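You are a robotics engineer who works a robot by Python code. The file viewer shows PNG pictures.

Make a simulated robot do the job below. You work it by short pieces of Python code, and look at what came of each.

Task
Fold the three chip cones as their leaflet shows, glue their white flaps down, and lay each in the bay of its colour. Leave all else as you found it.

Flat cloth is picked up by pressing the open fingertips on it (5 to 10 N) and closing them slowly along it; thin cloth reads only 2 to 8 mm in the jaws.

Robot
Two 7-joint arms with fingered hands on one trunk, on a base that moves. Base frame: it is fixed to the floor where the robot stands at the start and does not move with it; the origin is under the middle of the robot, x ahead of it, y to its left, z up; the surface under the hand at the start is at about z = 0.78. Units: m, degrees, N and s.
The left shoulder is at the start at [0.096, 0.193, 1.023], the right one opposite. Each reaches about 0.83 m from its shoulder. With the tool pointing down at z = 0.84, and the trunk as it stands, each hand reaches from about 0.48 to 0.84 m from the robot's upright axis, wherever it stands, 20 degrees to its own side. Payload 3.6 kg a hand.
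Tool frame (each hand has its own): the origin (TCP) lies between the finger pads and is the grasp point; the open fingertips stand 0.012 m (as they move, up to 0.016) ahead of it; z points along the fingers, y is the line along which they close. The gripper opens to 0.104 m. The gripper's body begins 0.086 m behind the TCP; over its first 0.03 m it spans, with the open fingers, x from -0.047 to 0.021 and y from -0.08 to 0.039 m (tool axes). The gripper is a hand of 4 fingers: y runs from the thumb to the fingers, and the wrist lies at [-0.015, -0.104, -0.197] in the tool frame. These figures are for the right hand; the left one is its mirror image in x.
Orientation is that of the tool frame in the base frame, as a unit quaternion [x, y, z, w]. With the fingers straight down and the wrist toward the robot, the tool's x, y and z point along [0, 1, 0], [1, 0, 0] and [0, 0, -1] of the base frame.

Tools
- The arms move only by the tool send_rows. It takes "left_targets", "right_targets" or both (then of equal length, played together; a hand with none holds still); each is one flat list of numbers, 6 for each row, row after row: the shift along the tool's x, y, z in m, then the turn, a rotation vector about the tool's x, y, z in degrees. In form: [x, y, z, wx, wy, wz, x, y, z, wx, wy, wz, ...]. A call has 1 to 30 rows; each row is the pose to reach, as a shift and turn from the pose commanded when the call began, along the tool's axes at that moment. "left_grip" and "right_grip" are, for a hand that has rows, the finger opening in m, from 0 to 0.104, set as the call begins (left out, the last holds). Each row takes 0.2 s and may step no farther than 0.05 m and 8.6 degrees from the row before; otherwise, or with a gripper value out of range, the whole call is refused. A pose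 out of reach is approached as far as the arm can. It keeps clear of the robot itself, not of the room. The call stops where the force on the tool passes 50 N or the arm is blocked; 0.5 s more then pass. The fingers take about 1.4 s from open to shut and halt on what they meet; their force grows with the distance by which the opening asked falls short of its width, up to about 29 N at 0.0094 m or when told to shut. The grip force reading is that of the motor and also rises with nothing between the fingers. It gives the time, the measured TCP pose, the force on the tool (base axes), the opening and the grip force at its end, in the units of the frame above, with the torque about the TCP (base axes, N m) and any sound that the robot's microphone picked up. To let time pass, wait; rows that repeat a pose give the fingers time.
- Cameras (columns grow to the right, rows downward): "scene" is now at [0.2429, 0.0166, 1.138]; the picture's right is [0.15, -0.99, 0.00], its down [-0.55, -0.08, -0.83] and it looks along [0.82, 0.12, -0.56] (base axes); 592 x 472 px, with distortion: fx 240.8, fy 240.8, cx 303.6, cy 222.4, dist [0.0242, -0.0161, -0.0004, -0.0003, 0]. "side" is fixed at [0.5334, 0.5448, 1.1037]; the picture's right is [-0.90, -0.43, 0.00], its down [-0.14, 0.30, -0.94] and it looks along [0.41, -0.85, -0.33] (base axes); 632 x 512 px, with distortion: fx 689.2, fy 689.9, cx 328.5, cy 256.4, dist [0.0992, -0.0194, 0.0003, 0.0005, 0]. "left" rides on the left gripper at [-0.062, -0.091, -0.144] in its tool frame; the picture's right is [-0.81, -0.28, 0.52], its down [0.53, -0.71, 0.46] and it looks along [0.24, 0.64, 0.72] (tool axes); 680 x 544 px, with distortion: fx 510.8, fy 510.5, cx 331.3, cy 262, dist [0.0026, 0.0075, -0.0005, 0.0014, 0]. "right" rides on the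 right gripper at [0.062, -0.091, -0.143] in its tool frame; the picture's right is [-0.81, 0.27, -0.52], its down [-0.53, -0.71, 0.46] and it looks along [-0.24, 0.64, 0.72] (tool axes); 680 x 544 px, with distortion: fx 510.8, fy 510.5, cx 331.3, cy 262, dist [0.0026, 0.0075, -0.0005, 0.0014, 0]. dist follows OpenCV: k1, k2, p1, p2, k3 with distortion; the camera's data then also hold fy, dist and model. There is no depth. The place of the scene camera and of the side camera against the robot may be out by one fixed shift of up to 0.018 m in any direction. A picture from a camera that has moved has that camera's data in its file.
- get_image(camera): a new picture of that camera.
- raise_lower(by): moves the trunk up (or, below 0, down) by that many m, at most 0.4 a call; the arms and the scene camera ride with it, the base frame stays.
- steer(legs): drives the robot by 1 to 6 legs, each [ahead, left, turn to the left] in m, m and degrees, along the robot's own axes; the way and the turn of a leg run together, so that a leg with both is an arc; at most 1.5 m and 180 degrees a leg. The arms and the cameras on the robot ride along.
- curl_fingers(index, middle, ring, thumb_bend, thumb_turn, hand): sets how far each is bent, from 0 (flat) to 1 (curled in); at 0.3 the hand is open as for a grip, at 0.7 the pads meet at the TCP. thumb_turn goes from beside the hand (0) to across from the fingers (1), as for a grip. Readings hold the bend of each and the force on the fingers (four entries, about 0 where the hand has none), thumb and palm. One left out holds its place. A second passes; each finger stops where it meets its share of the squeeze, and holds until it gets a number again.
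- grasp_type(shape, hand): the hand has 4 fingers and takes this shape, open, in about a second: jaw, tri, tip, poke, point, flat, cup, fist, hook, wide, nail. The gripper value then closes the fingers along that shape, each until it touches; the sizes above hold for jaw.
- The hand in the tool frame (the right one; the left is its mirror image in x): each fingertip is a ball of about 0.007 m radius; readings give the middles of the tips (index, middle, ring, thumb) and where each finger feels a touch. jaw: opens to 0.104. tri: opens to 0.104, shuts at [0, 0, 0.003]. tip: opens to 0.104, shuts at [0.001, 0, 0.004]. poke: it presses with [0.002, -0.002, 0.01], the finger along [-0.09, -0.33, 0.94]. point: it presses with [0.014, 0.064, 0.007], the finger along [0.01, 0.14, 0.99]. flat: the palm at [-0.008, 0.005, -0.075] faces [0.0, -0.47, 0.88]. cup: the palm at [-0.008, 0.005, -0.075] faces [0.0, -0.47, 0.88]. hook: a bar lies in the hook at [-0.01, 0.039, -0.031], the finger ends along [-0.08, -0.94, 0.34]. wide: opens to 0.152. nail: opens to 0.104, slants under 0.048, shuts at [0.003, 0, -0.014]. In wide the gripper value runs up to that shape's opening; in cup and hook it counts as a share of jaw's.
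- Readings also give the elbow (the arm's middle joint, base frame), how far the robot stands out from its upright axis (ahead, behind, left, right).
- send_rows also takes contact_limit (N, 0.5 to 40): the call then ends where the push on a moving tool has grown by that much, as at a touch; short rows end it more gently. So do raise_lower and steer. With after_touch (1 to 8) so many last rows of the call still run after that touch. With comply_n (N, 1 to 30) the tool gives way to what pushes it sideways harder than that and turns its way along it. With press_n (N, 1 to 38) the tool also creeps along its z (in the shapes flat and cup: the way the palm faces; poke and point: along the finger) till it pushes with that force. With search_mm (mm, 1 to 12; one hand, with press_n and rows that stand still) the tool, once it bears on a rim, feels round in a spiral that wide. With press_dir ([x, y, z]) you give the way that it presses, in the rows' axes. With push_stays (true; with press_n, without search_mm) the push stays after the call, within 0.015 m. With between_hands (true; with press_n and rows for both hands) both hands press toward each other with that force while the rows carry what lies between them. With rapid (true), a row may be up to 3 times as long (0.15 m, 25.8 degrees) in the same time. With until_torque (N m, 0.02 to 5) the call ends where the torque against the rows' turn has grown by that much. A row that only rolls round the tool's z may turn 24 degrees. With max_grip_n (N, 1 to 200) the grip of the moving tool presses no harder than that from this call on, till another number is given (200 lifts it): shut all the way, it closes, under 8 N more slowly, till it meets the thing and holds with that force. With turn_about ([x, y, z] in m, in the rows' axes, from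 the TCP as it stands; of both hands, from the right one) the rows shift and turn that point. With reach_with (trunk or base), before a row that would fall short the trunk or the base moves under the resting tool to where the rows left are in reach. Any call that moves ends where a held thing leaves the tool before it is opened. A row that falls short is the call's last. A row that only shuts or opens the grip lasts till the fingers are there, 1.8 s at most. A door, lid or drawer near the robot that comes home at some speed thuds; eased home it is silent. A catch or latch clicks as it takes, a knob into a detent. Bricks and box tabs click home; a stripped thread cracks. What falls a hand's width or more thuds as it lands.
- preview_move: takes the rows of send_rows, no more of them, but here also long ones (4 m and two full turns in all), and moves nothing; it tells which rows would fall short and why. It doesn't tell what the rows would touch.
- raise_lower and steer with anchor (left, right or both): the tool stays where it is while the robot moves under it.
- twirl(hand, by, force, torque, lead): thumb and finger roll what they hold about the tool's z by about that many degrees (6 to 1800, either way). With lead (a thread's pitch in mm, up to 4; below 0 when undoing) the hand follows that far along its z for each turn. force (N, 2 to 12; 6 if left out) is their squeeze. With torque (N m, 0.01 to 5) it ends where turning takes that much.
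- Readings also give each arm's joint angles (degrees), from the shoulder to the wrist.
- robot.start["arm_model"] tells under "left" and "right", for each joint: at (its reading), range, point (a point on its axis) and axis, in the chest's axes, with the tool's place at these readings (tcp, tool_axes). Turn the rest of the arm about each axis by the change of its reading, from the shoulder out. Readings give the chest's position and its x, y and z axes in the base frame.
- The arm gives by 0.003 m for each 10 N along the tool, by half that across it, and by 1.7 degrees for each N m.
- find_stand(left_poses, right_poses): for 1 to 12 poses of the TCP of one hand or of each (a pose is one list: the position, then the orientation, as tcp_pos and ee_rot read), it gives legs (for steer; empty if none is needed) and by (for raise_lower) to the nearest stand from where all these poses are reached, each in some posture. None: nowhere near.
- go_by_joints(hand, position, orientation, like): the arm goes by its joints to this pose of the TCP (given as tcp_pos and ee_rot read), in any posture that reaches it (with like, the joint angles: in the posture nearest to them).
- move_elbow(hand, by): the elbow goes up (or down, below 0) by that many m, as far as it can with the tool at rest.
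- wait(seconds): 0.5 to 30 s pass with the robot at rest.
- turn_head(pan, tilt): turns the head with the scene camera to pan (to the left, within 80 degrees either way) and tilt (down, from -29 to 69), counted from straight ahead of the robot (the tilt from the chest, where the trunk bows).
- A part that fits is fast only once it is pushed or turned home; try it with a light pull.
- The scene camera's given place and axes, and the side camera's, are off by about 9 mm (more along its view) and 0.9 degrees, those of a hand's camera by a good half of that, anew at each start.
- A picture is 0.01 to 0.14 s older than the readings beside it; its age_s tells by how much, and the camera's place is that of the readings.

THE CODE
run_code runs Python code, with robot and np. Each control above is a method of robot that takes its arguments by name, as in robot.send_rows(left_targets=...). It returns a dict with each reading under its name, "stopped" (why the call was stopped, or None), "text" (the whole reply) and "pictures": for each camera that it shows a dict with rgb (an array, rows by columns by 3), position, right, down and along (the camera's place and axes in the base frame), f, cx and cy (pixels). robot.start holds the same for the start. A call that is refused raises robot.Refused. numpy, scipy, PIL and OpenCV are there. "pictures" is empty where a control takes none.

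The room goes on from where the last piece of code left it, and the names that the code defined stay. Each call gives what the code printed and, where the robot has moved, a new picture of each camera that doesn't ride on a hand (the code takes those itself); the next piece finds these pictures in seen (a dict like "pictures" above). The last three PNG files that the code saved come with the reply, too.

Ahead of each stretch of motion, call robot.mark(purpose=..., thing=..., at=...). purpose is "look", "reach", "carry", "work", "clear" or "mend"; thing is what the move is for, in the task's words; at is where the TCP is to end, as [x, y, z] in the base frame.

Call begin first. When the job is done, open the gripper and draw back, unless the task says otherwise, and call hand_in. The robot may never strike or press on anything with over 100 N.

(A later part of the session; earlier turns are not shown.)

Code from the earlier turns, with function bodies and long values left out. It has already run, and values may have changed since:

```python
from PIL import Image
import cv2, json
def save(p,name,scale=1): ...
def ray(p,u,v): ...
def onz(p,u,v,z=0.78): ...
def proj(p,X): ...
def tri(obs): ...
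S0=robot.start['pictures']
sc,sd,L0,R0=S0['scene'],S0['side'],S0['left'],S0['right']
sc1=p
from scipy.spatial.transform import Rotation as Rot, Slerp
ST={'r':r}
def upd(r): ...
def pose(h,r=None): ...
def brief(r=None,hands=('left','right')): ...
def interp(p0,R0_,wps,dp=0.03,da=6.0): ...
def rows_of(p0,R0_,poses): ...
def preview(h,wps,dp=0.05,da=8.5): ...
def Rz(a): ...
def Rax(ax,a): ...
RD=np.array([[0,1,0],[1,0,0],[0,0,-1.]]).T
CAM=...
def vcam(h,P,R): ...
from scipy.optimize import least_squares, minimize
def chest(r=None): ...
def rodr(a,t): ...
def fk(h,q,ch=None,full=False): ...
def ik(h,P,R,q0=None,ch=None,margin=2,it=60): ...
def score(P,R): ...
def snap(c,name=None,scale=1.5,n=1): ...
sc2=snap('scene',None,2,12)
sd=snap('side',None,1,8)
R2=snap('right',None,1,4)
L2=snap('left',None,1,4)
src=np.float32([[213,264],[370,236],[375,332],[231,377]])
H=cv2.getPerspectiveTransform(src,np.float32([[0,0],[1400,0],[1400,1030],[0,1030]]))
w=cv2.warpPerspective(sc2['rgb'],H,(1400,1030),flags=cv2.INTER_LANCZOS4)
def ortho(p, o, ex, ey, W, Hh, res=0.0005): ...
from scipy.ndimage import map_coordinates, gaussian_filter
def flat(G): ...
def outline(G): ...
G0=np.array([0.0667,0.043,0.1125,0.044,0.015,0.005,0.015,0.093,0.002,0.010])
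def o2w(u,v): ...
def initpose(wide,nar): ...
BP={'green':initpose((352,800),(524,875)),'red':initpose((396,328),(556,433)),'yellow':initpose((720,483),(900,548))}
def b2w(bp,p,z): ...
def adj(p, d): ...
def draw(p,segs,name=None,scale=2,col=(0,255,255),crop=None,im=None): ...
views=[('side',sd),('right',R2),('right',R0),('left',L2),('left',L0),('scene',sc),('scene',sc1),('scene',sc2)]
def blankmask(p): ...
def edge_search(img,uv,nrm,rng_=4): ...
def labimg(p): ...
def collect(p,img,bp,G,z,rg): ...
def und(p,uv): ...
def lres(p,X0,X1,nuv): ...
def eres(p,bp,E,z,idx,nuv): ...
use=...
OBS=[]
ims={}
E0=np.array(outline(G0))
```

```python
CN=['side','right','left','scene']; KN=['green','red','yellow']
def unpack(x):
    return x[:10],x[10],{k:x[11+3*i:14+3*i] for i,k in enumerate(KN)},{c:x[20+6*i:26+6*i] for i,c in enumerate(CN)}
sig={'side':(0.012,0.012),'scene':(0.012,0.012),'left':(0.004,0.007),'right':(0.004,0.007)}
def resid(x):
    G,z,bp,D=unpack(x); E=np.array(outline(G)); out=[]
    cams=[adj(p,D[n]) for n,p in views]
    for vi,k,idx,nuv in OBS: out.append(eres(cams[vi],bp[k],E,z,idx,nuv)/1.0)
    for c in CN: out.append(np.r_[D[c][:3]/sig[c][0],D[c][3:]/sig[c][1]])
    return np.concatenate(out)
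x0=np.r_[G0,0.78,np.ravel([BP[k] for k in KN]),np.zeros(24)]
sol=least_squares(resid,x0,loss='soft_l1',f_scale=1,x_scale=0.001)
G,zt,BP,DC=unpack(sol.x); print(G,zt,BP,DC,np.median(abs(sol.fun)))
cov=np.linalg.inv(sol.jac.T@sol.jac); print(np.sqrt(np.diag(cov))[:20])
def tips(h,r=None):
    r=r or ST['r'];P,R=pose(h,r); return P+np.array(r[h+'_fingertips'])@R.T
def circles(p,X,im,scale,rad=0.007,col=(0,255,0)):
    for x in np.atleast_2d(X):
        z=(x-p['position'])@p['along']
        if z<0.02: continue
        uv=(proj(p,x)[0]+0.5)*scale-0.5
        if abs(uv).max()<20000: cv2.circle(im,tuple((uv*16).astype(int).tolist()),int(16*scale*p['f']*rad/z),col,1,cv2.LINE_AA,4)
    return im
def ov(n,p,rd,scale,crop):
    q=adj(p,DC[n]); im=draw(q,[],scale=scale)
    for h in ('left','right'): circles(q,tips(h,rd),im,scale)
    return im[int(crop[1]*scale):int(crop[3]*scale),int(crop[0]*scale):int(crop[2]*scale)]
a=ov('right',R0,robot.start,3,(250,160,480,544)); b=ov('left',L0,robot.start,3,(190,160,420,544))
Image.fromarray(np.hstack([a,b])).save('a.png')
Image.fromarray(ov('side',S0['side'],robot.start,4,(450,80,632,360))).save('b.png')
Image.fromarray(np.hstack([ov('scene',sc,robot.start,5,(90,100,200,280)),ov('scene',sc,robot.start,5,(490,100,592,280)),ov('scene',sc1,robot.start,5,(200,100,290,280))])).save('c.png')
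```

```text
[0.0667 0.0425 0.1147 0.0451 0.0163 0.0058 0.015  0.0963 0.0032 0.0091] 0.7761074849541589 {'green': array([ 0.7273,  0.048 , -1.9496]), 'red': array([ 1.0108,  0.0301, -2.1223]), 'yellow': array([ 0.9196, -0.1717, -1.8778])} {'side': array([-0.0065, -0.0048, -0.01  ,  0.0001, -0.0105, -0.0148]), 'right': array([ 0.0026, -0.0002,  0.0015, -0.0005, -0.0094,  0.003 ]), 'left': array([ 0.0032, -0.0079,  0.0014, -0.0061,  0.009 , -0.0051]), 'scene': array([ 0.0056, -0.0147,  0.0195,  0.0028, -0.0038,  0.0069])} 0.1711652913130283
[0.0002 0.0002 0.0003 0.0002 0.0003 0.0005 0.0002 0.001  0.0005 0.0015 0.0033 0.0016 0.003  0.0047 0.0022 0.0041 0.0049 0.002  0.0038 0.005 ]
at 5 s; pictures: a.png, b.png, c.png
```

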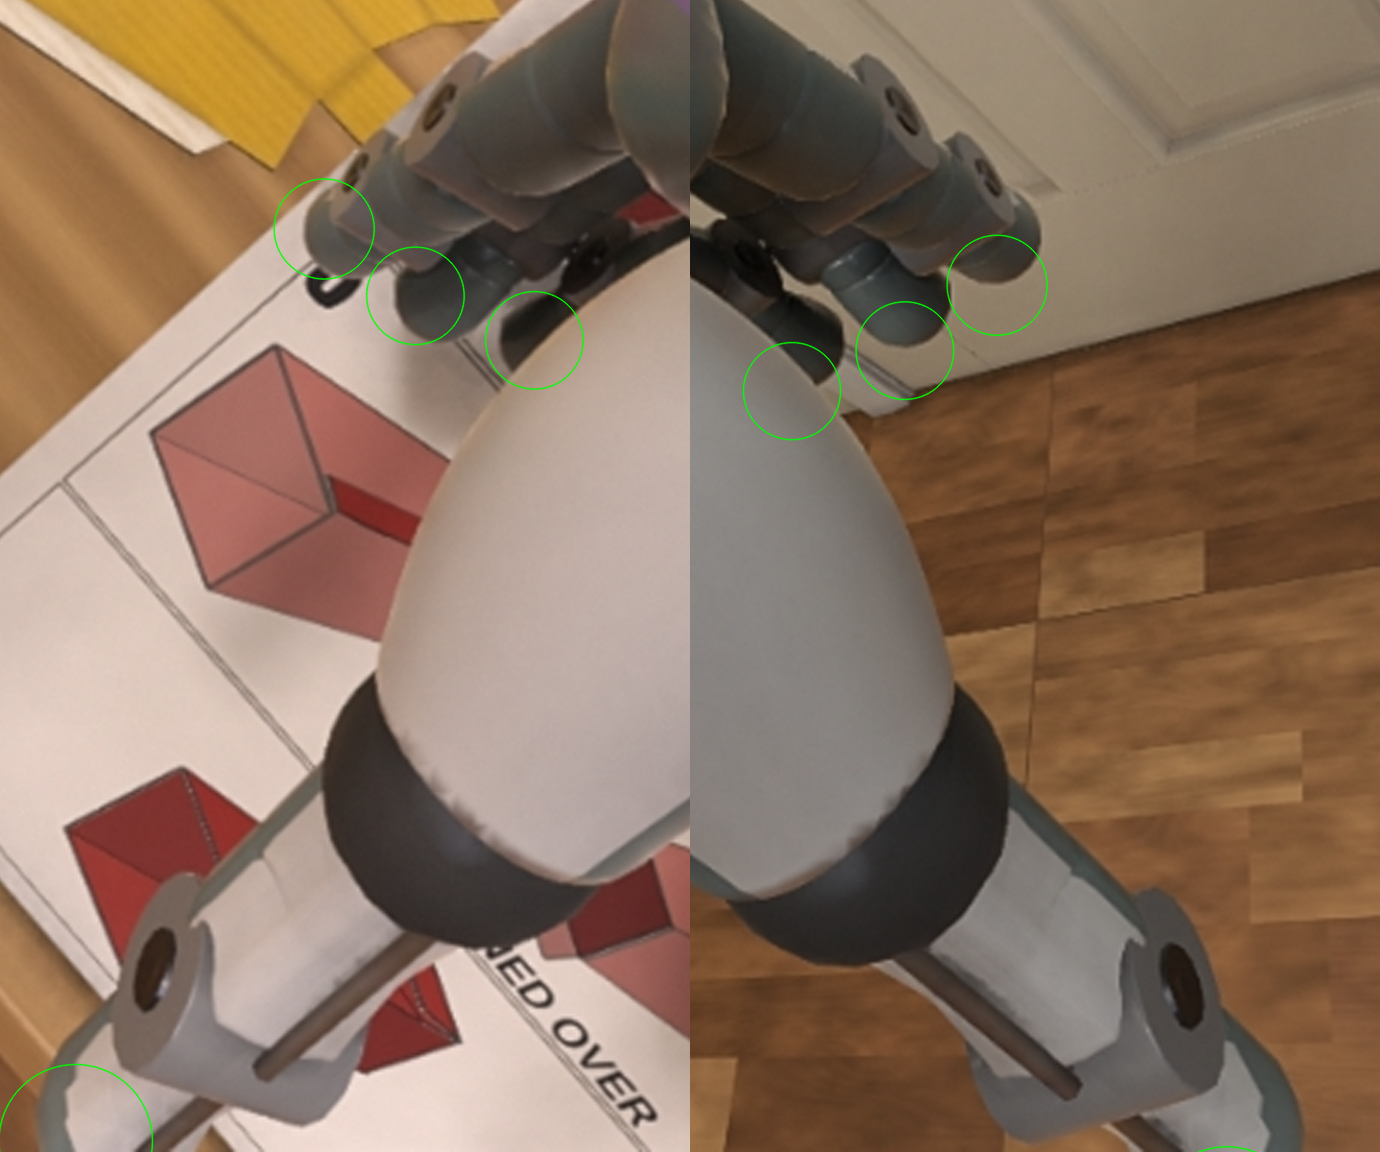

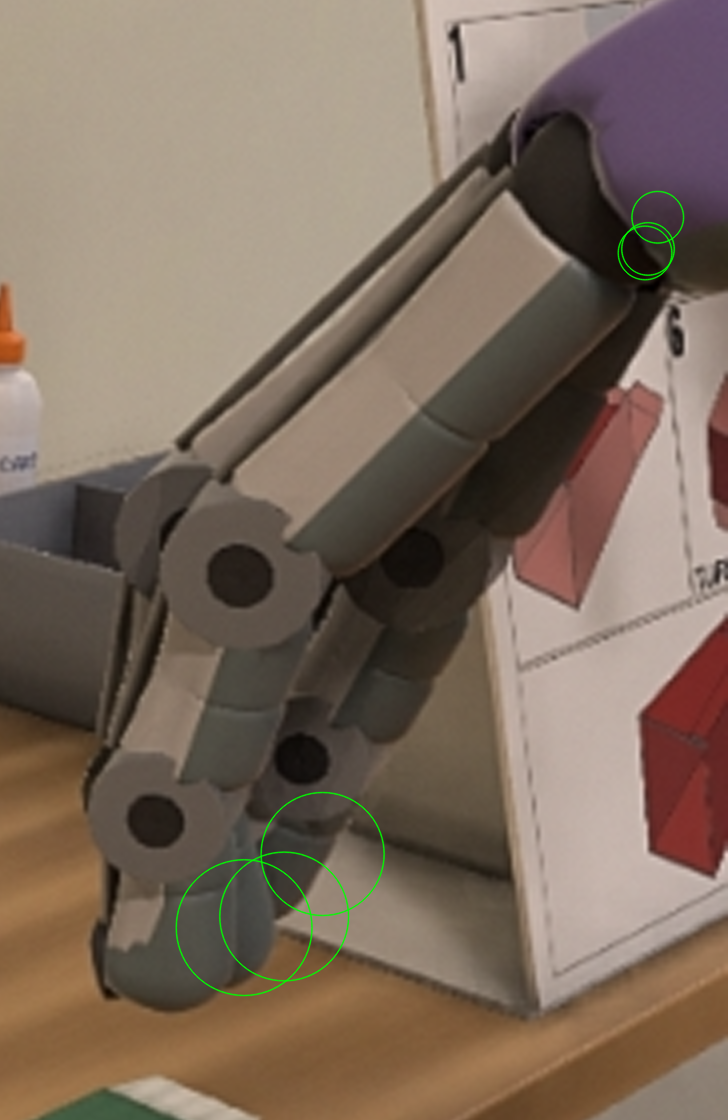

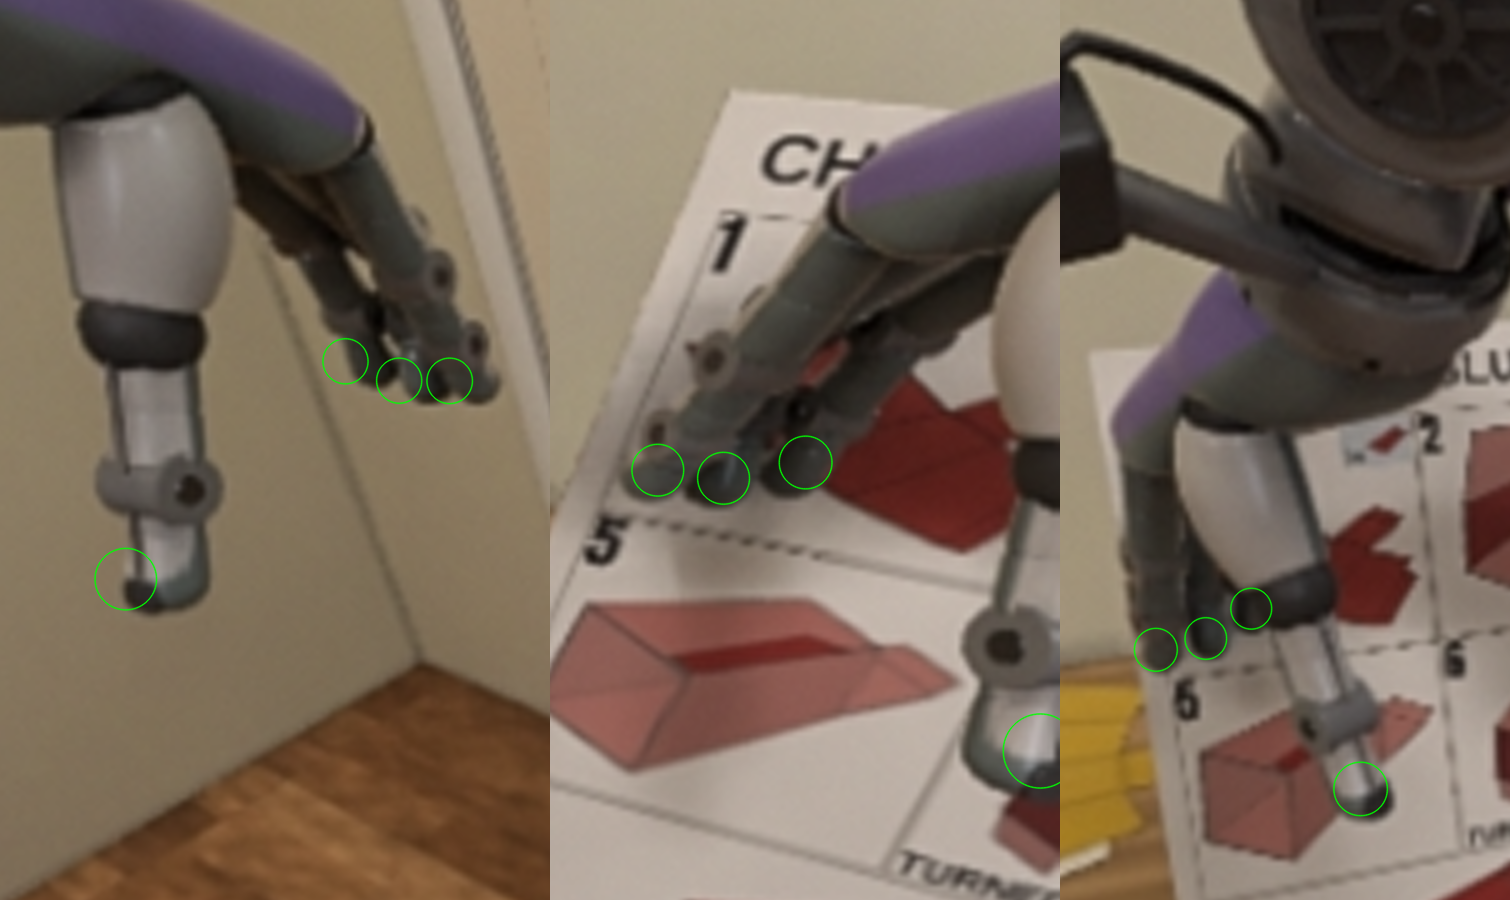

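```python
TL=tips('left',robot.start);TR=tips('right',robot.start)
PT=[('right',R0,TR[0],367.3,236.3,1),('right',R0,TR[1],397.3,257.3,1),('right',R0,TR[2],432,273,2),('right',R0,TR[3],288,532,3),
('left',L0,TL[0],290.7,237.7,1),('left',L0,TL[1],260.7,259,1),('left',L0,TL[2],225.3,274.7,2),('left',L0,TL[3],368,534.7,3),
('side',sd,TL[2],491.6,315.9,2),('side',sd,TL[1],502.4,310.9,2),
('scene',sc,TL[3],124.2,215.2,1),('scene',sc,TL[0],184.4,175.6,1),('scene',sc,TR[0],509.6,194.4,1),('scene',sc,TR[1],523,196.2,1),('scene',sc,TR[2],537.6,193.2,1),('scene',sc,TR[3],580.6,250,1.5),('scene',sc1,TR[3],260,257.6,1),('scene',sc1,TR[0],218.8,229.6,1)]
def adj2(n,p,D,sh):
    q=adj(p,D[n])
    if n in('side','scene'): q['position']=q['position']+sh
    return q
sig={'side':(0.007,0.012),'scene':(0.007,0.012),'left':(0.004,0.007),'right':(0.004,0.007)}
def resid(x):
    G,z,bp,D=unpack(x); sh=x[44:47]; E=np.array(outline(G)); out=[]
    cams=[adj2(n,p,D,sh) for n,p in views]
    for vi,k,idx,nuv in OBS: out.append(eres(cams[vi],bp[k],E,z,idx,nuv)/1.5)
    for c in CN: out.append(np.r_[D[c][:3]/sig[c][0],D[c][3:]/sig[c][1]])
    out.append(sh/0.01)
    for n,p,X,u,v,s in PT: out.append((proj(adj2(n,p,D,sh),X)[0]-[u,v])/s)
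    return np.concatenate(out)
sol=least_squares(resid,np.r_[sol.x[:44],0,0,0],x_scale=0.001)
G,zt,BP,DC=unpack(sol.x); SH=sol.x[44:47]; print(G,zt,BP,DC,SH,np.median(abs(sol.fun))); print(sol.fun[-36:].reshape(-1,2).round(1).tolist())
cov=np.linalg.inv(sol.jac.T@sol.jac); print(np.sqrt(np.diag(cov))[:20])
def cal(n,p): return adj2(n,p,DC,SH)
sdc,sc2c,R2c,L2c=cal('side',sd),cal('scene',sc2),cal('right',R2),cal('left',L2)
Image.fromarray(sd['rgb']).crop((410,140,632,345)).resize((222*6,205*6),Image.LANCZOS).save('a.png')
Image.fromarray(ortho(sdc,np.array([1.2,0.25,zt-0.001]),np.array([0,-1,0]),np.array([-1,0,0]),1.0,0.8,0.0008)).save('b.png')
```

```text
[0.0664 0.0424 0.1142 0.0449 0.0163 0.0059 0.015  0.0954 0.003  0.0084] 0.7798110204756831 {'green': array([ 0.7197,  0.0518, -1.9475]), 'red': array([ 1.0021,  0.0348, -2.1195]), 'yellow': array([ 0.9119, -0.1665, -1.8754])} {'side': array([-0.0046, -0.0002, -0.0094, -0.0012, -0.0132, -0.0149]), 'right': array([-0.0014, -0.    , -0.0051, -0.0007, -0.0103,  0.0002]), 'left': array([ 0.0042, -0.0007, -0.0019, -0.0055,  0.0067, -0.0091]), 'scene': array([ 0.0047, -0.0114,  0.0208,  0.0009, -0.0066,  0.0043])} [-0.0063  0.0014  0.0082] 0.13166472871059626
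[[-0.7, -0.1], [-1.4, 0.6], [1.2, -0.3], [1.0, -1.8], [0.8, 0.3], [0.4, 0.7], [-0.6, -0.9], [-1.3, 0.2], [0.2, -1.2], [0.2, -0.1], [-0.1, -0.5], [0.8, 0.5], [-0.0, -0.1], [-0.5, -0.3], [1.0, -0.3], [1.4, -0.5], [-0.3, -0.4], [0.9, 0.1]]
[0.0002 0.0002 0.0003 0.0003 0.0004 0.0007 0.0003 0.0013 0.0007 0.002  0.0007 0.0009 0.0006 0.0028 0.0016 0.0009 0.0031 0.0014 0.0008 0.0037]
at 5 s; pictures: a.png, b.png
```

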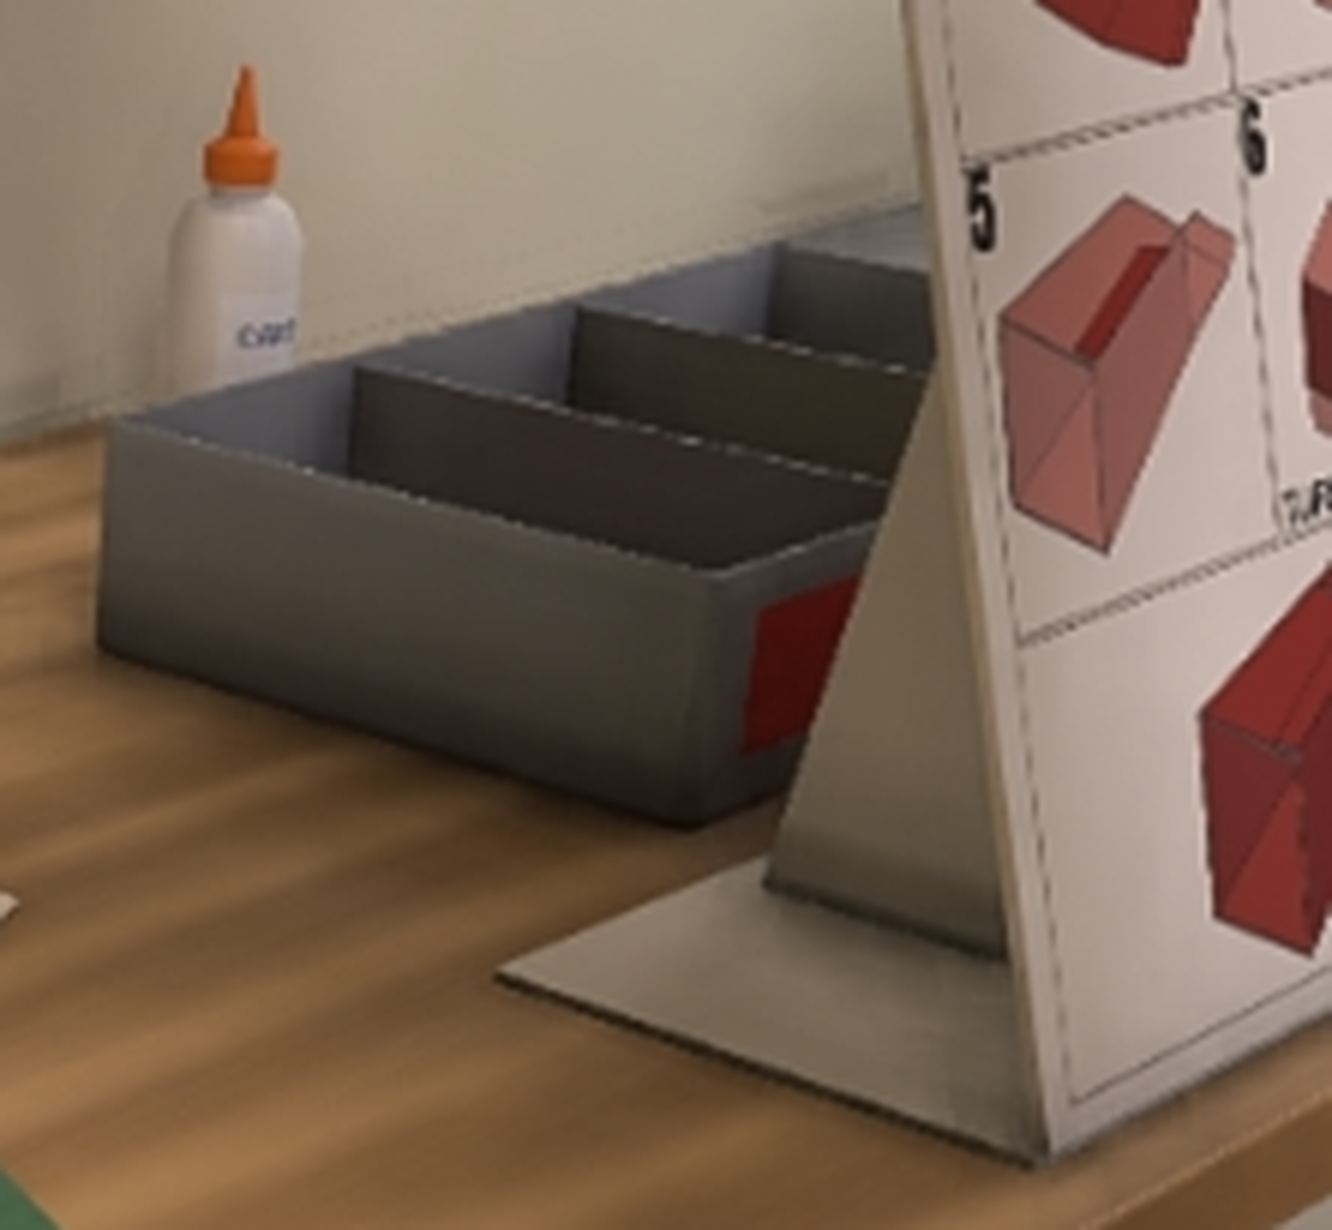

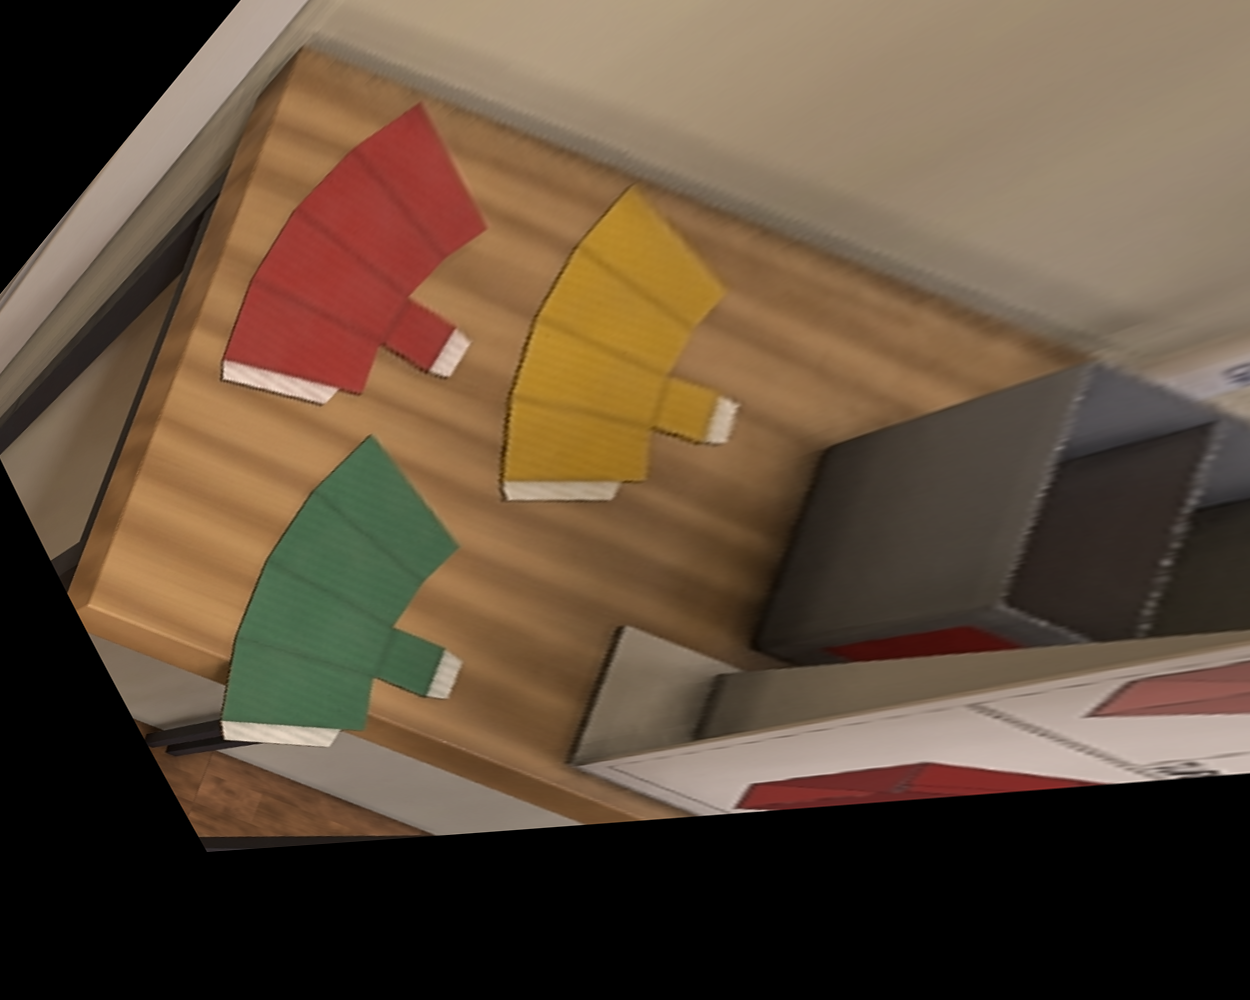

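```python
ZT=0.779
o2=lambda u,v:np.array([1.2-v*0.0008,0.25-u*0.0008,ZT])
c0,c1,c2=o2(88,604),o2(303,47),o2(640,816)
print(np.degrees(np.arctan2(*(c1-c0)[1::-1])),np.degrees(np.arctan2(*(c2-c0)[1::-1]))+90)
TH=-21.1; TO=c0; TRm=Rz(TH)  # table frame: X into the table, Y to the left, Z up from the top
def T2W(p): return TO+np.array(p,float)@TRm.T
def W2T(p): return (np.array(p,float)-TO)@TRm
f=lambda u,v:(410+(u+.5)/6-.5,140+(v+.5)/6-.5)
print('far-left',W2T(c1))
A_=onz(sdc,*f(98,650),ZT);B_=onz(sdc,*f(692,828),ZT);print('tray base',W2T(A_),W2T(B_))
def height(p,X,u,v):
    o,d=ray(p,u,v); t=(X[:2]-o[:2])@d[:2]/(d[:2]@d[:2]); return o+d*t
At=height(sdc,A_,*f(110,418));Bt=height(sdc,B_,*f(712,572));print(W2T(At),W2T(Bt))
for uv in [(357,366),(578,305),(780,243)]: print('div',W2T(onz(sdc,*f(*uv),At[2])))
bt,e=tri([(sdc,*f(246,64)),(sc2c,289,244)]);print('bottle tip',W2T(bt),e)
for uv in [(203,165),(278,165),(240,187),(245,137),(168,290),(302,290),(240,235)]:
    o,d=ray(sdc,*f(*uv)); a=sdc['along'].copy();a[2]=0;X=o+d*((bt-o)@a)/(d@a); print(uv,W2T(X))
for nm,ob in dict(tl=[(sc2c,213,264),(sdc,553,56),(R2c,300,279)],bl=[(sc2c,231,377),(sdc,584,333),(R2c,123,439)]).items():
    X,e=tri(ob);print(nm,W2T(X),e)
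print('br',W2T(onz(sc2c,375,332,ZT)),'table right',W2T(onz(sc2c,418,327,ZT)),'foot',W2T(onz(sdc,*f(497,975),ZT)))
for k in KN: print(k,W2T([*BP[k][:2],ZT]),np.degrees(BP[k][2])-TH)
print('robot',W2T([0.0032,-0.004,0]))
print(robot.find_stand(right_poses=[[*T2W([0.0,-0.2,0.0]),*Rot.from_matrix(TRm@np.array([[0,1,0],[0,0,1],[1,0,0.]]).T).as_quat()]])['text'])
```

```text
-21.106409235975406 -21.009684034159974
far-left [ 0.4776 -0.0001  0.    ]
tray base [ 0.3283 -0.5048  0.    ] [ 0.1584 -0.5089  0.    ]
[ 0.3287 -0.5045  0.0612] [ 0.16   -0.508   0.0605]
div [ 0.3198 -0.5932  0.0612]
div [ 0.3207 -0.6936  0.0612]
div [ 0.3261 -0.8026  0.0612]
bottle tip [ 0.4243 -0.6728  0.1162] [np.float64(0.0002), np.float64(0.0002)]
(203, 165) [ 0.4311 -0.6653  0.0867]
(278, 165) [ 0.4166 -0.6812  0.0869]
(240, 187) [ 0.4236 -0.6735  0.0804]
(245, 137) [ 0.4234 -0.6738  0.095 ]
(168, 290) [ 0.4363 -0.6596  0.0497]
(302, 290) [ 0.41   -0.6884  0.05  ]
(240, 235) [ 0.4229 -0.6743  0.0662]
tl [ 0.0946 -0.4043  0.294 ] [np.float64(0.0003), np.float64(0.0005), np.float64(0.0002)]
bl [ 0.0172 -0.404   0.0019] [np.float64(0.001), np.float64(0.0002), np.float64(0.001)]
br [ 0.0166 -0.8275  0.    ] table right [-0.0104 -0.9647  0.    ] foot [ 0.1368 -0.4042 -0.    ]
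green [ 0.0487 -0.1182  0.    ] -90.48362386387998
red [ 0.3183 -0.0324  0.    ] -100.34003471048493
yellow [ 0.3066 -0.2526  0.    ] -86.35357063074537
robot [-0.5997 -0.4282 -0.779 ]
legs: []
by: -0.4
at 5 s; pictures: scene, side
```

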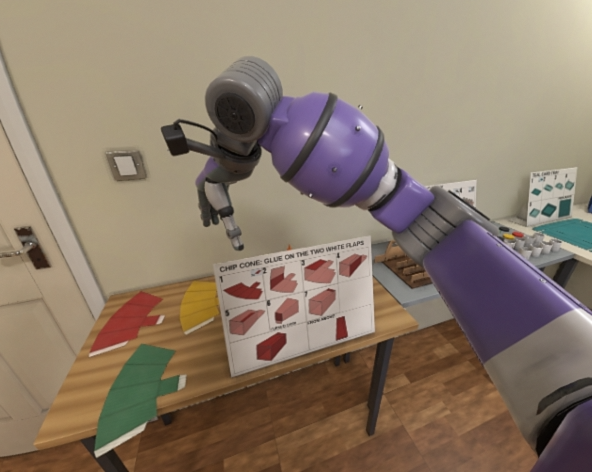

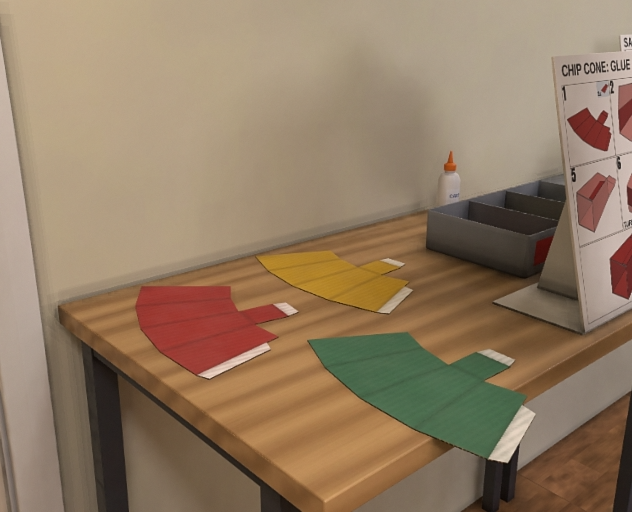

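```python
robot.mark(purpose='look',thing='table legs and floor before driving up',at=list(ST['r']['right_tcp_pos']))
r=upd(robot.turn_head(pan=-15,tilt=55))
sc3=snap('scene','scene.png',2,3); print(sc3['position'],sc3['along'])
Image.fromarray(ortho(cal('scene',sc3),np.array([1.2,0.8,0.0]),np.array([0,-1,0]),np.array([-1,0,0]),1.9,1.5,0.002)).save('b.png')
```

```text
[ 0.1508 -0.0234  1.3288] [ 0.5543 -0.1494 -0.8188]
at 6 s; pictures: scene, side, scene.png, b.png
```

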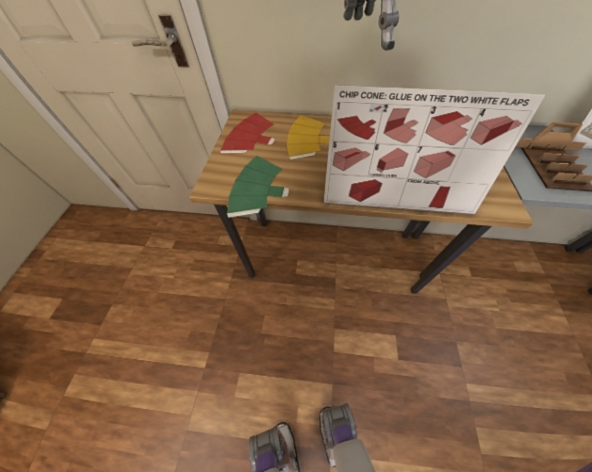

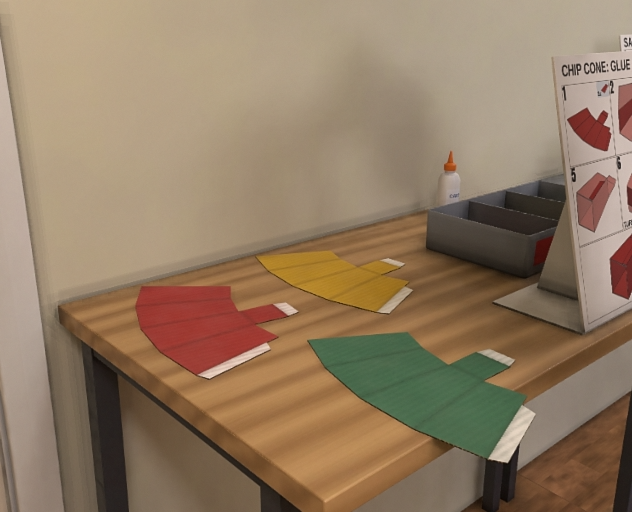

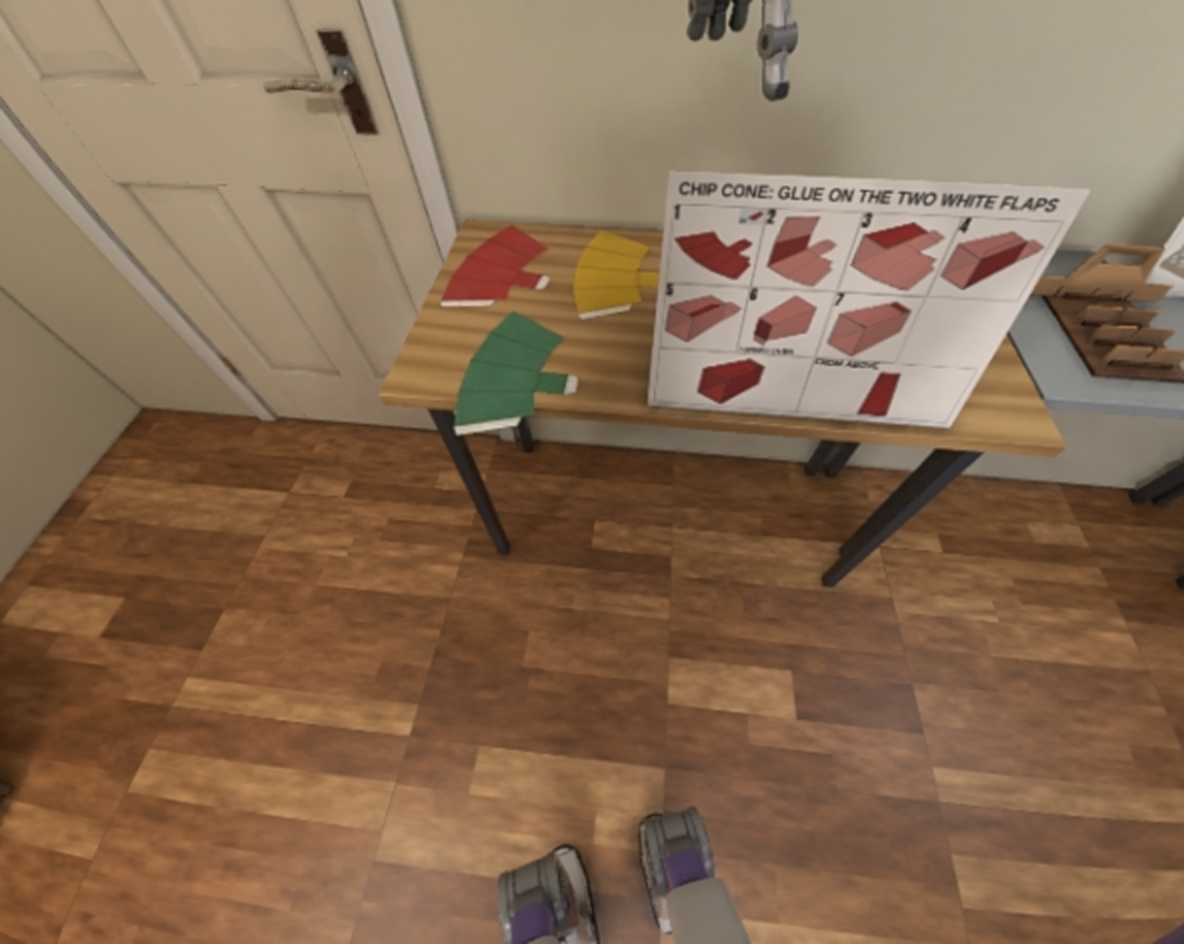

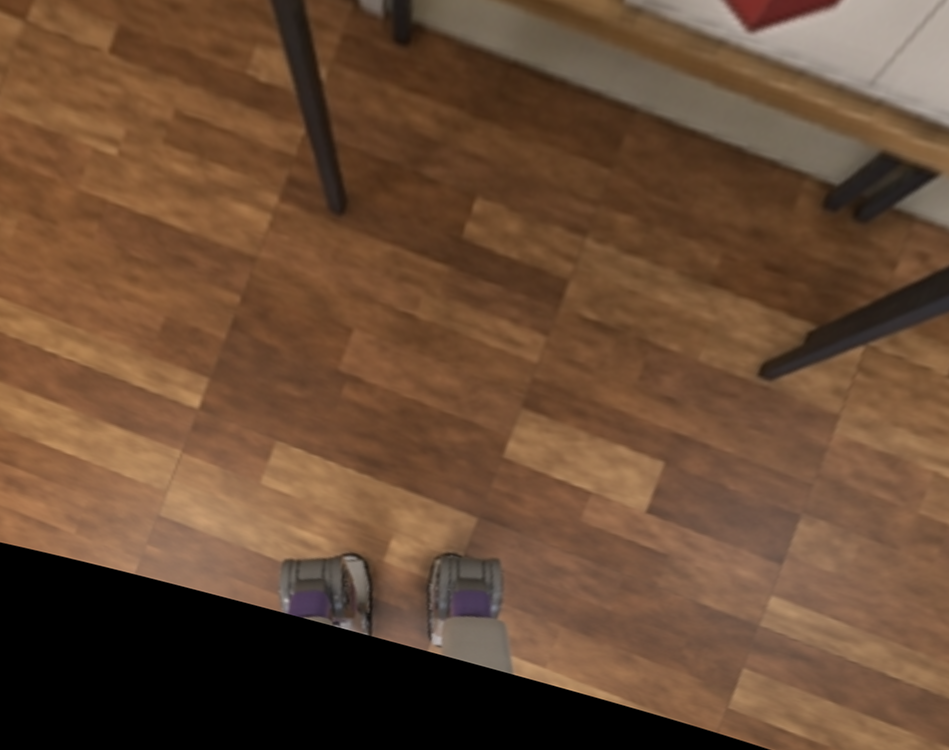

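```python
def armpts(h,q,ch=None):
    P,R,pts,axs=fk(h,q,ch,True)
    return P,R,pts,axs
rs=robot.start
ims=[]
for p,rd in ((sc1,rs),(sc2,ST['r'])):
    c=cal('scene',p); P,R,pts,axs=fk('right',rd['right_joint angles'],chest(rd),True)
    im=draw(c,[(pts[i],pts[i+1]) for i in range(1,6)],scale=2)
    for t in np.linspace(0,1,6): circles(c,pts[3]+(pts[5]-pts[3])*t,im,2,0.05)
    circles(c,pts[6],im,2,0.04,(255,255,0)); circles(c,P+R@CAM['right']['p'],im,2,0.02,(255,255,0))
    ims.append(im[0:700,300:1184])
    print((pts-P)@R,axs@R, np.linalg.norm(pts[3]-pts[1]),np.linalg.norm(pts[5]-pts[3]))
Image.fromarray(np.vstack(ims)).save('a.png')
```

```text
[[ 0.0989 -0.441  -0.0326]
 [ 0.0309 -0.441  -0.0326]
 [-0.0418 -0.3833 -0.021 ]
 [-0.1994 -0.2294 -0.0123]
 [-0.1511 -0.173  -0.0742]
 [-0.0149 -0.1044 -0.1972]
 [-0.0149 -0.0713 -0.1533]] [[-1.      0.0004 -0.0003]
 [-0.0003 -0.1974  0.9804]
 [-0.7769  0.6173  0.124 ]
 [-0.4706 -0.4386 -0.7657]
 [ 0.6952  0.35   -0.6278]
 [ 0.6871 -0.5803  0.4373]
 [ 0.      0.6019  0.7987]] 0.31336432532850755 0.28955623154190163
[[ 0.0987 -0.4881 -0.0337]
 [ 0.0307 -0.4881 -0.0336]
 [-0.041  -0.4281 -0.0304]
 [-0.1931 -0.2688 -0.0388]
 [-0.1485 -0.2008 -0.0912]
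 [-0.0149 -0.1044 -0.1972]
 [-0.0149 -0.0713 -0.1533]] [[-1.      0.0003  0.0005]
 [ 0.0006 -0.0531  0.9986]
 [-0.7658  0.6421  0.0345]
 [-0.3739 -0.401  -0.8363]
 [ 0.682   0.4922 -0.5409]
 [ 0.7254 -0.5498  0.4143]
 [ 0.      0.6018  0.7986]] 0.3133587563951582 0.2895501292363591
at 6 s; pictures: a.png
```

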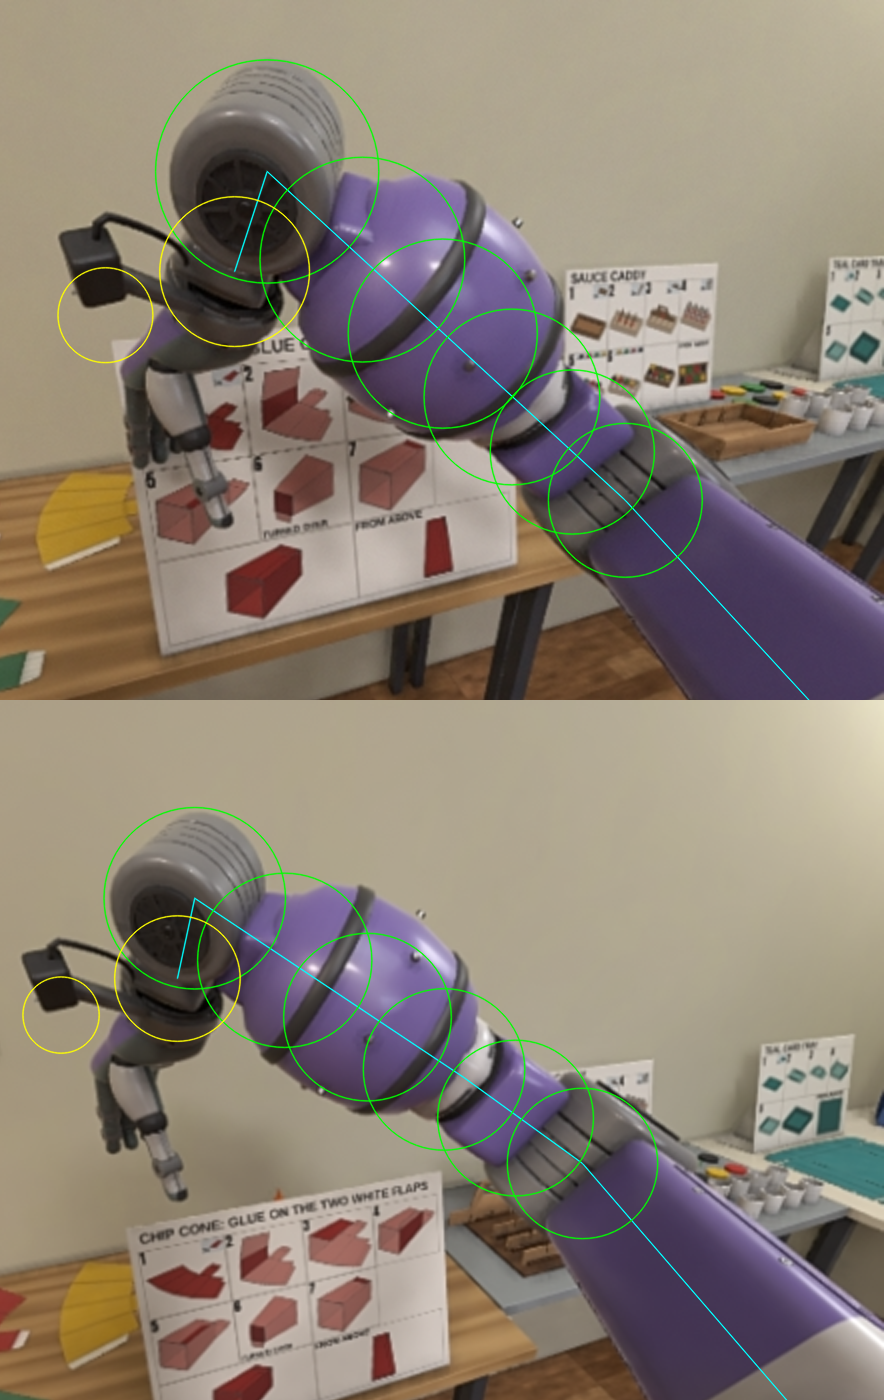

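```python
def chest_at(Xb,Yb,hd,z):
    # stand in table coordinates, heading against the table's X, chest height z
    t=(z-1.0337)/(1.2503-1.0337); dx=0.0762+(0.0275-0.0762)*t; pit=36.75+(20.42-36.75)*t
    Rw=Rz(TH+hd); p=T2W([Xb,Yb,0]); p[2]=z
    return p+Rw@np.array([dx,0,0]),Rw@Rax([0,1,0],pit)
def boxd(X,lo,hi):
    d=np.maximum(np.array(lo)-X,X-np.array(hi)); return np.linalg.norm(np.maximum(d,0),axis=-1)+np.minimum(d.max(-1),0)
Rl=Rax([0,1,0],np.degrees(np.arctan2(0.0776,0.294)))
def env(XT):
    return dict(table=boxd(XT,[0,-0.965,-0.03],[0.478,0,0]),wall=0.48-XT[...,0],
        leaf=np.minimum(boxd((XT-[0.017,0,0])@Rl,[0,-0.83,0],[0.006,-0.402,0.305]),boxd(XT,[0.03,-0.77,0],[0.125,-0.465,0.15])),
        tray=boxd(XT,[0.158,-0.805,0],[0.33,-0.503,0.062]),leg=boxd(XT,[0.035,-0.085,-0.8],[0.08,-0.035,-0.03]))
HB=np.array([[-0.012,-0.045,-0.125,0.04],[-0.012,-0.01,-0.105,0.034],[-0.025,0.015,-0.088,0.022],[0.003,0.018,-0.088,0.02],[0.003,-0.05,-0.07,0.018],[0.066,-0.104,-0.158,0.024],[0.03,-0.09,-0.15,0.015],[-0.015,-0.071,-0.153,0.042]])
def spheres(h,q,ch=None,PR=None):
    P,R,pts,axs=fk(h,q,ch,True); S=[]
    for t in np.linspace(0.2,1,5): S.append([*(pts[1]+(pts[3]-pts[1])*t),0.06])
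    for t,rr in zip(np.linspace(0.2,1,6),(0.05,0.06,0.066,0.064,0.05,0.055)): S.append([*(pts[3]+(pts[5]-pts[3])*t),rr])
    hb=HB.copy()
    if h=='left': hb[:,0]*=-1
    if PR is not None: P,R=PR
    S+=[[*(P+R@b[:3]),b[3]] for b in hb]
    return np.array(S)
def clear(h,q,ch=None):
    S=spheres(h,q,ch); e=env(W2T(S[:,:3])); return {k:round(float((v-S[:,3]).min()),3) for k,v in e.items()}
BOT=np.array([0.4243,-0.6728,0])
def Rtop(yaw,back):
    # fingers down, closing line turned by yaw (table frame), wrist leaned back toward the robot by 'back'
    return TRm@Rax([0,1,0],-back)@Rz(yaw)@RD
res=[]
q0=np.array(ST['r']['right_joint angles'])
for Xb in (-0.26,-0.31):
  for Yb,hd in ((-0.45,0),(-0.3,-15),(-0.3,0),(-0.2,-25),(-0.15,-35),(-0.45,15),(-0.6,15)):
    for z in (1.25,1.31):
      ch=chest_at(Xb,Yb,hd,z)
      for yaw,back in ((-90,20),(-90,35),(-60,25),(-45,20),(60,25),(90,25)):
        R=Rtop(yaw,back); P=T2W(BOT+[0,0,0.05])
        q,e,a=ik('right',P,R,q0,ch)
        if e<0.002 and a<1:
            c=clear('right',q,ch); res.append((c['leaf'],Xb,Yb,hd,z,yaw,back,c,q.round(),W2T(fk('right',q,ch,True)[2][3])))
for x in sorted(res,key=lambda x:-x[0])[:25]: print(*x)
```

```text
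0.069 -0.26 -0.6 15 1.25 90 25 {'table': 0.094, 'wall': 0.048, 'leaf': 0.069, 'tray': 0.062, 'leg': 0.645} [ 106.   30. -143.   50. -162.  -28. -135.] [ 0.1377 -0.8383  0.417 ]
0.043 -0.26 -0.45 15 1.25 90 25 {'table': 0.094, 'wall': 0.048, 'leaf': 0.043, 'tray': 0.062, 'leg': 0.645} [ 100.   40. -143.   37. -161.  -47. -142.] [ 0.1158 -0.7445  0.396 ]
0.031 -0.26 -0.45 15 1.25 60 25 {'table': 0.084, 'wall': 0.045, 'leaf': 0.031, 'tray': 0.038, 'leg': 0.651} [ 105.   48. -145.   58. -125.  -26. -156.] [ 0.1029 -0.7796  0.4191]
0.028 -0.26 -0.6 15 1.25 60 25 {'table': 0.084, 'wall': 0.045, 'leaf': 0.028, 'tray': 0.038, 'leg': 0.651} [  94.   43. -113.   67. -126.    0. -169.] [ 0.11   -0.8995  0.3827]
0.028 -0.26 -0.6 15 1.31 60 25 {'table': 0.084, 'wall': 0.045, 'leaf': 0.028, 'tray': 0.038, 'leg': 0.651} [  84.   31. -124.   46. -125.  -13. -160.] [ 0.1044 -0.8444  0.4074]
0.019 -0.26 -0.45 15 1.31 60 25 {'table': 0.084, 'wall': 0.045, 'leaf': 0.019, 'tray': 0.038, 'leg': 0.651} [  83.   36. -144.   32. -123.  -36. -148.] [ 0.0914 -0.731   0.4035]
0.014 -0.31 -0.6 15 1.25 60 25 {'table': 0.084, 'wall': 0.045, 'leaf': 0.014, 'tray': 0.038, 'leg': 0.651} [ 102.   26. -145.   44. -120.  -18. -146.] [ 0.0869 -0.8203  0.3958]
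0.011 -0.26 -0.45 15 1.31 -90 20 {'table': 0.099, 'wall': 0.024, 'leaf': 0.011, 'tray': 0.052, 'leg': 0.548} [  72.   16.  -65.   19. -161.   66.  -47.] [ 0.0914 -0.6163  0.3658]
0.005 -0.26 -0.45 15 1.31 -45 20 {'table': 0.086, 'wall': 0.052, 'leaf': 0.005, 'tray': 0.04, 'leg': 0.553} [  78.   36. -108.   56. -160.   54.  -45.] [ 0.0893 -0.7247  0.3939]
0.003 -0.26 -0.45 15 1.31 -60 25 {'table': 0.086, 'wall': 0.062, 'leaf': 0.003, 'tray': 0.043, 'leg': 0.536} [  77.   33. -104.   53. -158.   61.  -34.] [ 0.0896 -0.7071  0.3832]
-0.001 -0.26 -0.45 0 1.25 60 25 {'table': 0.084, 'wall': 0.044, 'leaf': -0.001, 'tray': 0.038, 'leg': 0.651} [  98.   22. -145.   34. -138.  -33. -135.] [ 0.0694 -0.7461  0.3782]
-0.002 -0.26 -0.6 15 1.31 -45 20 {'table': 0.086, 'wall': 0.052, 'leaf': -0.002, 'tray': 0.04, 'leg': 0.553} [  75.   16.  -98.   42. -161.   63.  -51.] [ 0.0908 -0.7639  0.3649]
-0.005 -0.31 -0.45 15 1.25 60 25 {'table': 0.084, 'wall': 0.045, 'leaf': -0.005, 'tray': 0.038, 'leg': 0.651} [  94.   36. -145.   28. -135.  -38. -133.] [ 0.0657 -0.724   0.3681]
-0.007 -0.26 -0.45 15 1.25 -45 20 {'table': 0.086, 'wall': 0.052, 'leaf': -0.007, 'tray': 0.04, 'leg': 0.553} [  84.   47.  -98.   75. -162.   65.  -52.] [ 0.0899 -0.7708  0.3568]
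-0.007 -0.26 -0.45 15 1.31 -90 35 {'table': 0.086, 'wall': 0.068, 'leaf': -0.007, 'tray': 0.029, 'leg': 0.525} [  71.   28.  -87.   44. -158.   68.  -18.] [ 0.0823 -0.6802  0.3592]
-0.01 -0.26 -0.6 15 1.31 -60 25 {'table': 0.086, 'wall': 0.062, 'leaf': -0.01, 'tray': 0.043, 'leg': 0.536} [  74.    9.  -96.   32. -160.   66.  -40.] [ 0.0825 -0.7296  0.3581]
-0.011 -0.26 -0.45 15 1.25 -60 25 {'table': 0.086, 'wall': 0.062, 'leaf': -0.011, 'tray': 0.043, 'leg': 0.536} [  83.   43.  -95.   72. -161.   72.  -40.] [ 0.094  -0.7551  0.3469]
-0.018 -0.26 -0.6 15 1.25 -45 20 {'table': 0.086, 'wall': 0.052, 'leaf': -0.018, 'tray': 0.04, 'leg': 0.553} [  84.   26.  -95.   65. -161.   76.  -52.] [ 0.1162 -0.8142  0.3326]
-0.028 -0.26 -0.6 15 1.25 -60 25 {'table': 0.086, 'wall': 0.062, 'leaf': -0.028, 'tray': 0.043, 'leg': 0.536} [  83.   22.  -92.   59. -161.   81.  -40.] [ 0.1137 -0.7918  0.3227]
-0.029 -0.26 -0.6 15 1.25 -90 20 {'table': 0.099, 'wall': 0.024, 'leaf': -0.029, 'tray': 0.052, 'leg': 0.554} [  82.    6.  -66.   29. -162.   85.  -40.] [ 0.1068 -0.7079  0.3236]
-0.03 -0.26 -0.45 0 1.25 -45 20 {'table': 0.086, 'wall': 0.052, 'leaf': -0.03, 'tray': 0.04, 'leg': 0.553} [  87.   24.  -99.   57. -160.   59.  -61.] [ 0.0573 -0.7408  0.341 ]
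-0.031 -0.26 -0.45 0 1.31 -45 20 {'table': 0.086, 'wall': 0.052, 'leaf': -0.031, 'tray': 0.04, 'leg': 0.553} [  76.    9. -101.   26. -160.   42.  -61.] [ 0.0413 -0.6649  0.3647]
-0.031 -0.31 -0.45 15 1.25 -45 20 {'table': 0.086, 'wall': 0.052, 'leaf': -0.031, 'tray': 0.04, 'leg': 0.553} [  82.   39.  -90.   56. -161.   57.  -62.] [ 0.0517 -0.7315  0.3404]
-0.031 -0.31 -0.45 15 1.31 -45 20 {'table': 0.086, 'wall': 0.052, 'leaf': -0.031, 'tray': 0.04, 'leg': 0.553} [  74.   23.  -93.   26. -159.   41.  -62.] [ 0.0399 -0.6563  0.3654]
-0.034 -0.26 -0.45 15 1.25 -90 35 {'table': 0.086, 'wall': 0.068, 'leaf': -0.034, 'tray': 0.029, 'leg': 0.525} [  76.   38.  -81.   66. -159.   81.  -19.] [ 0.0913 -0.7324  0.3206]
at 6 s; pictures: none, as the robot has not moved
```

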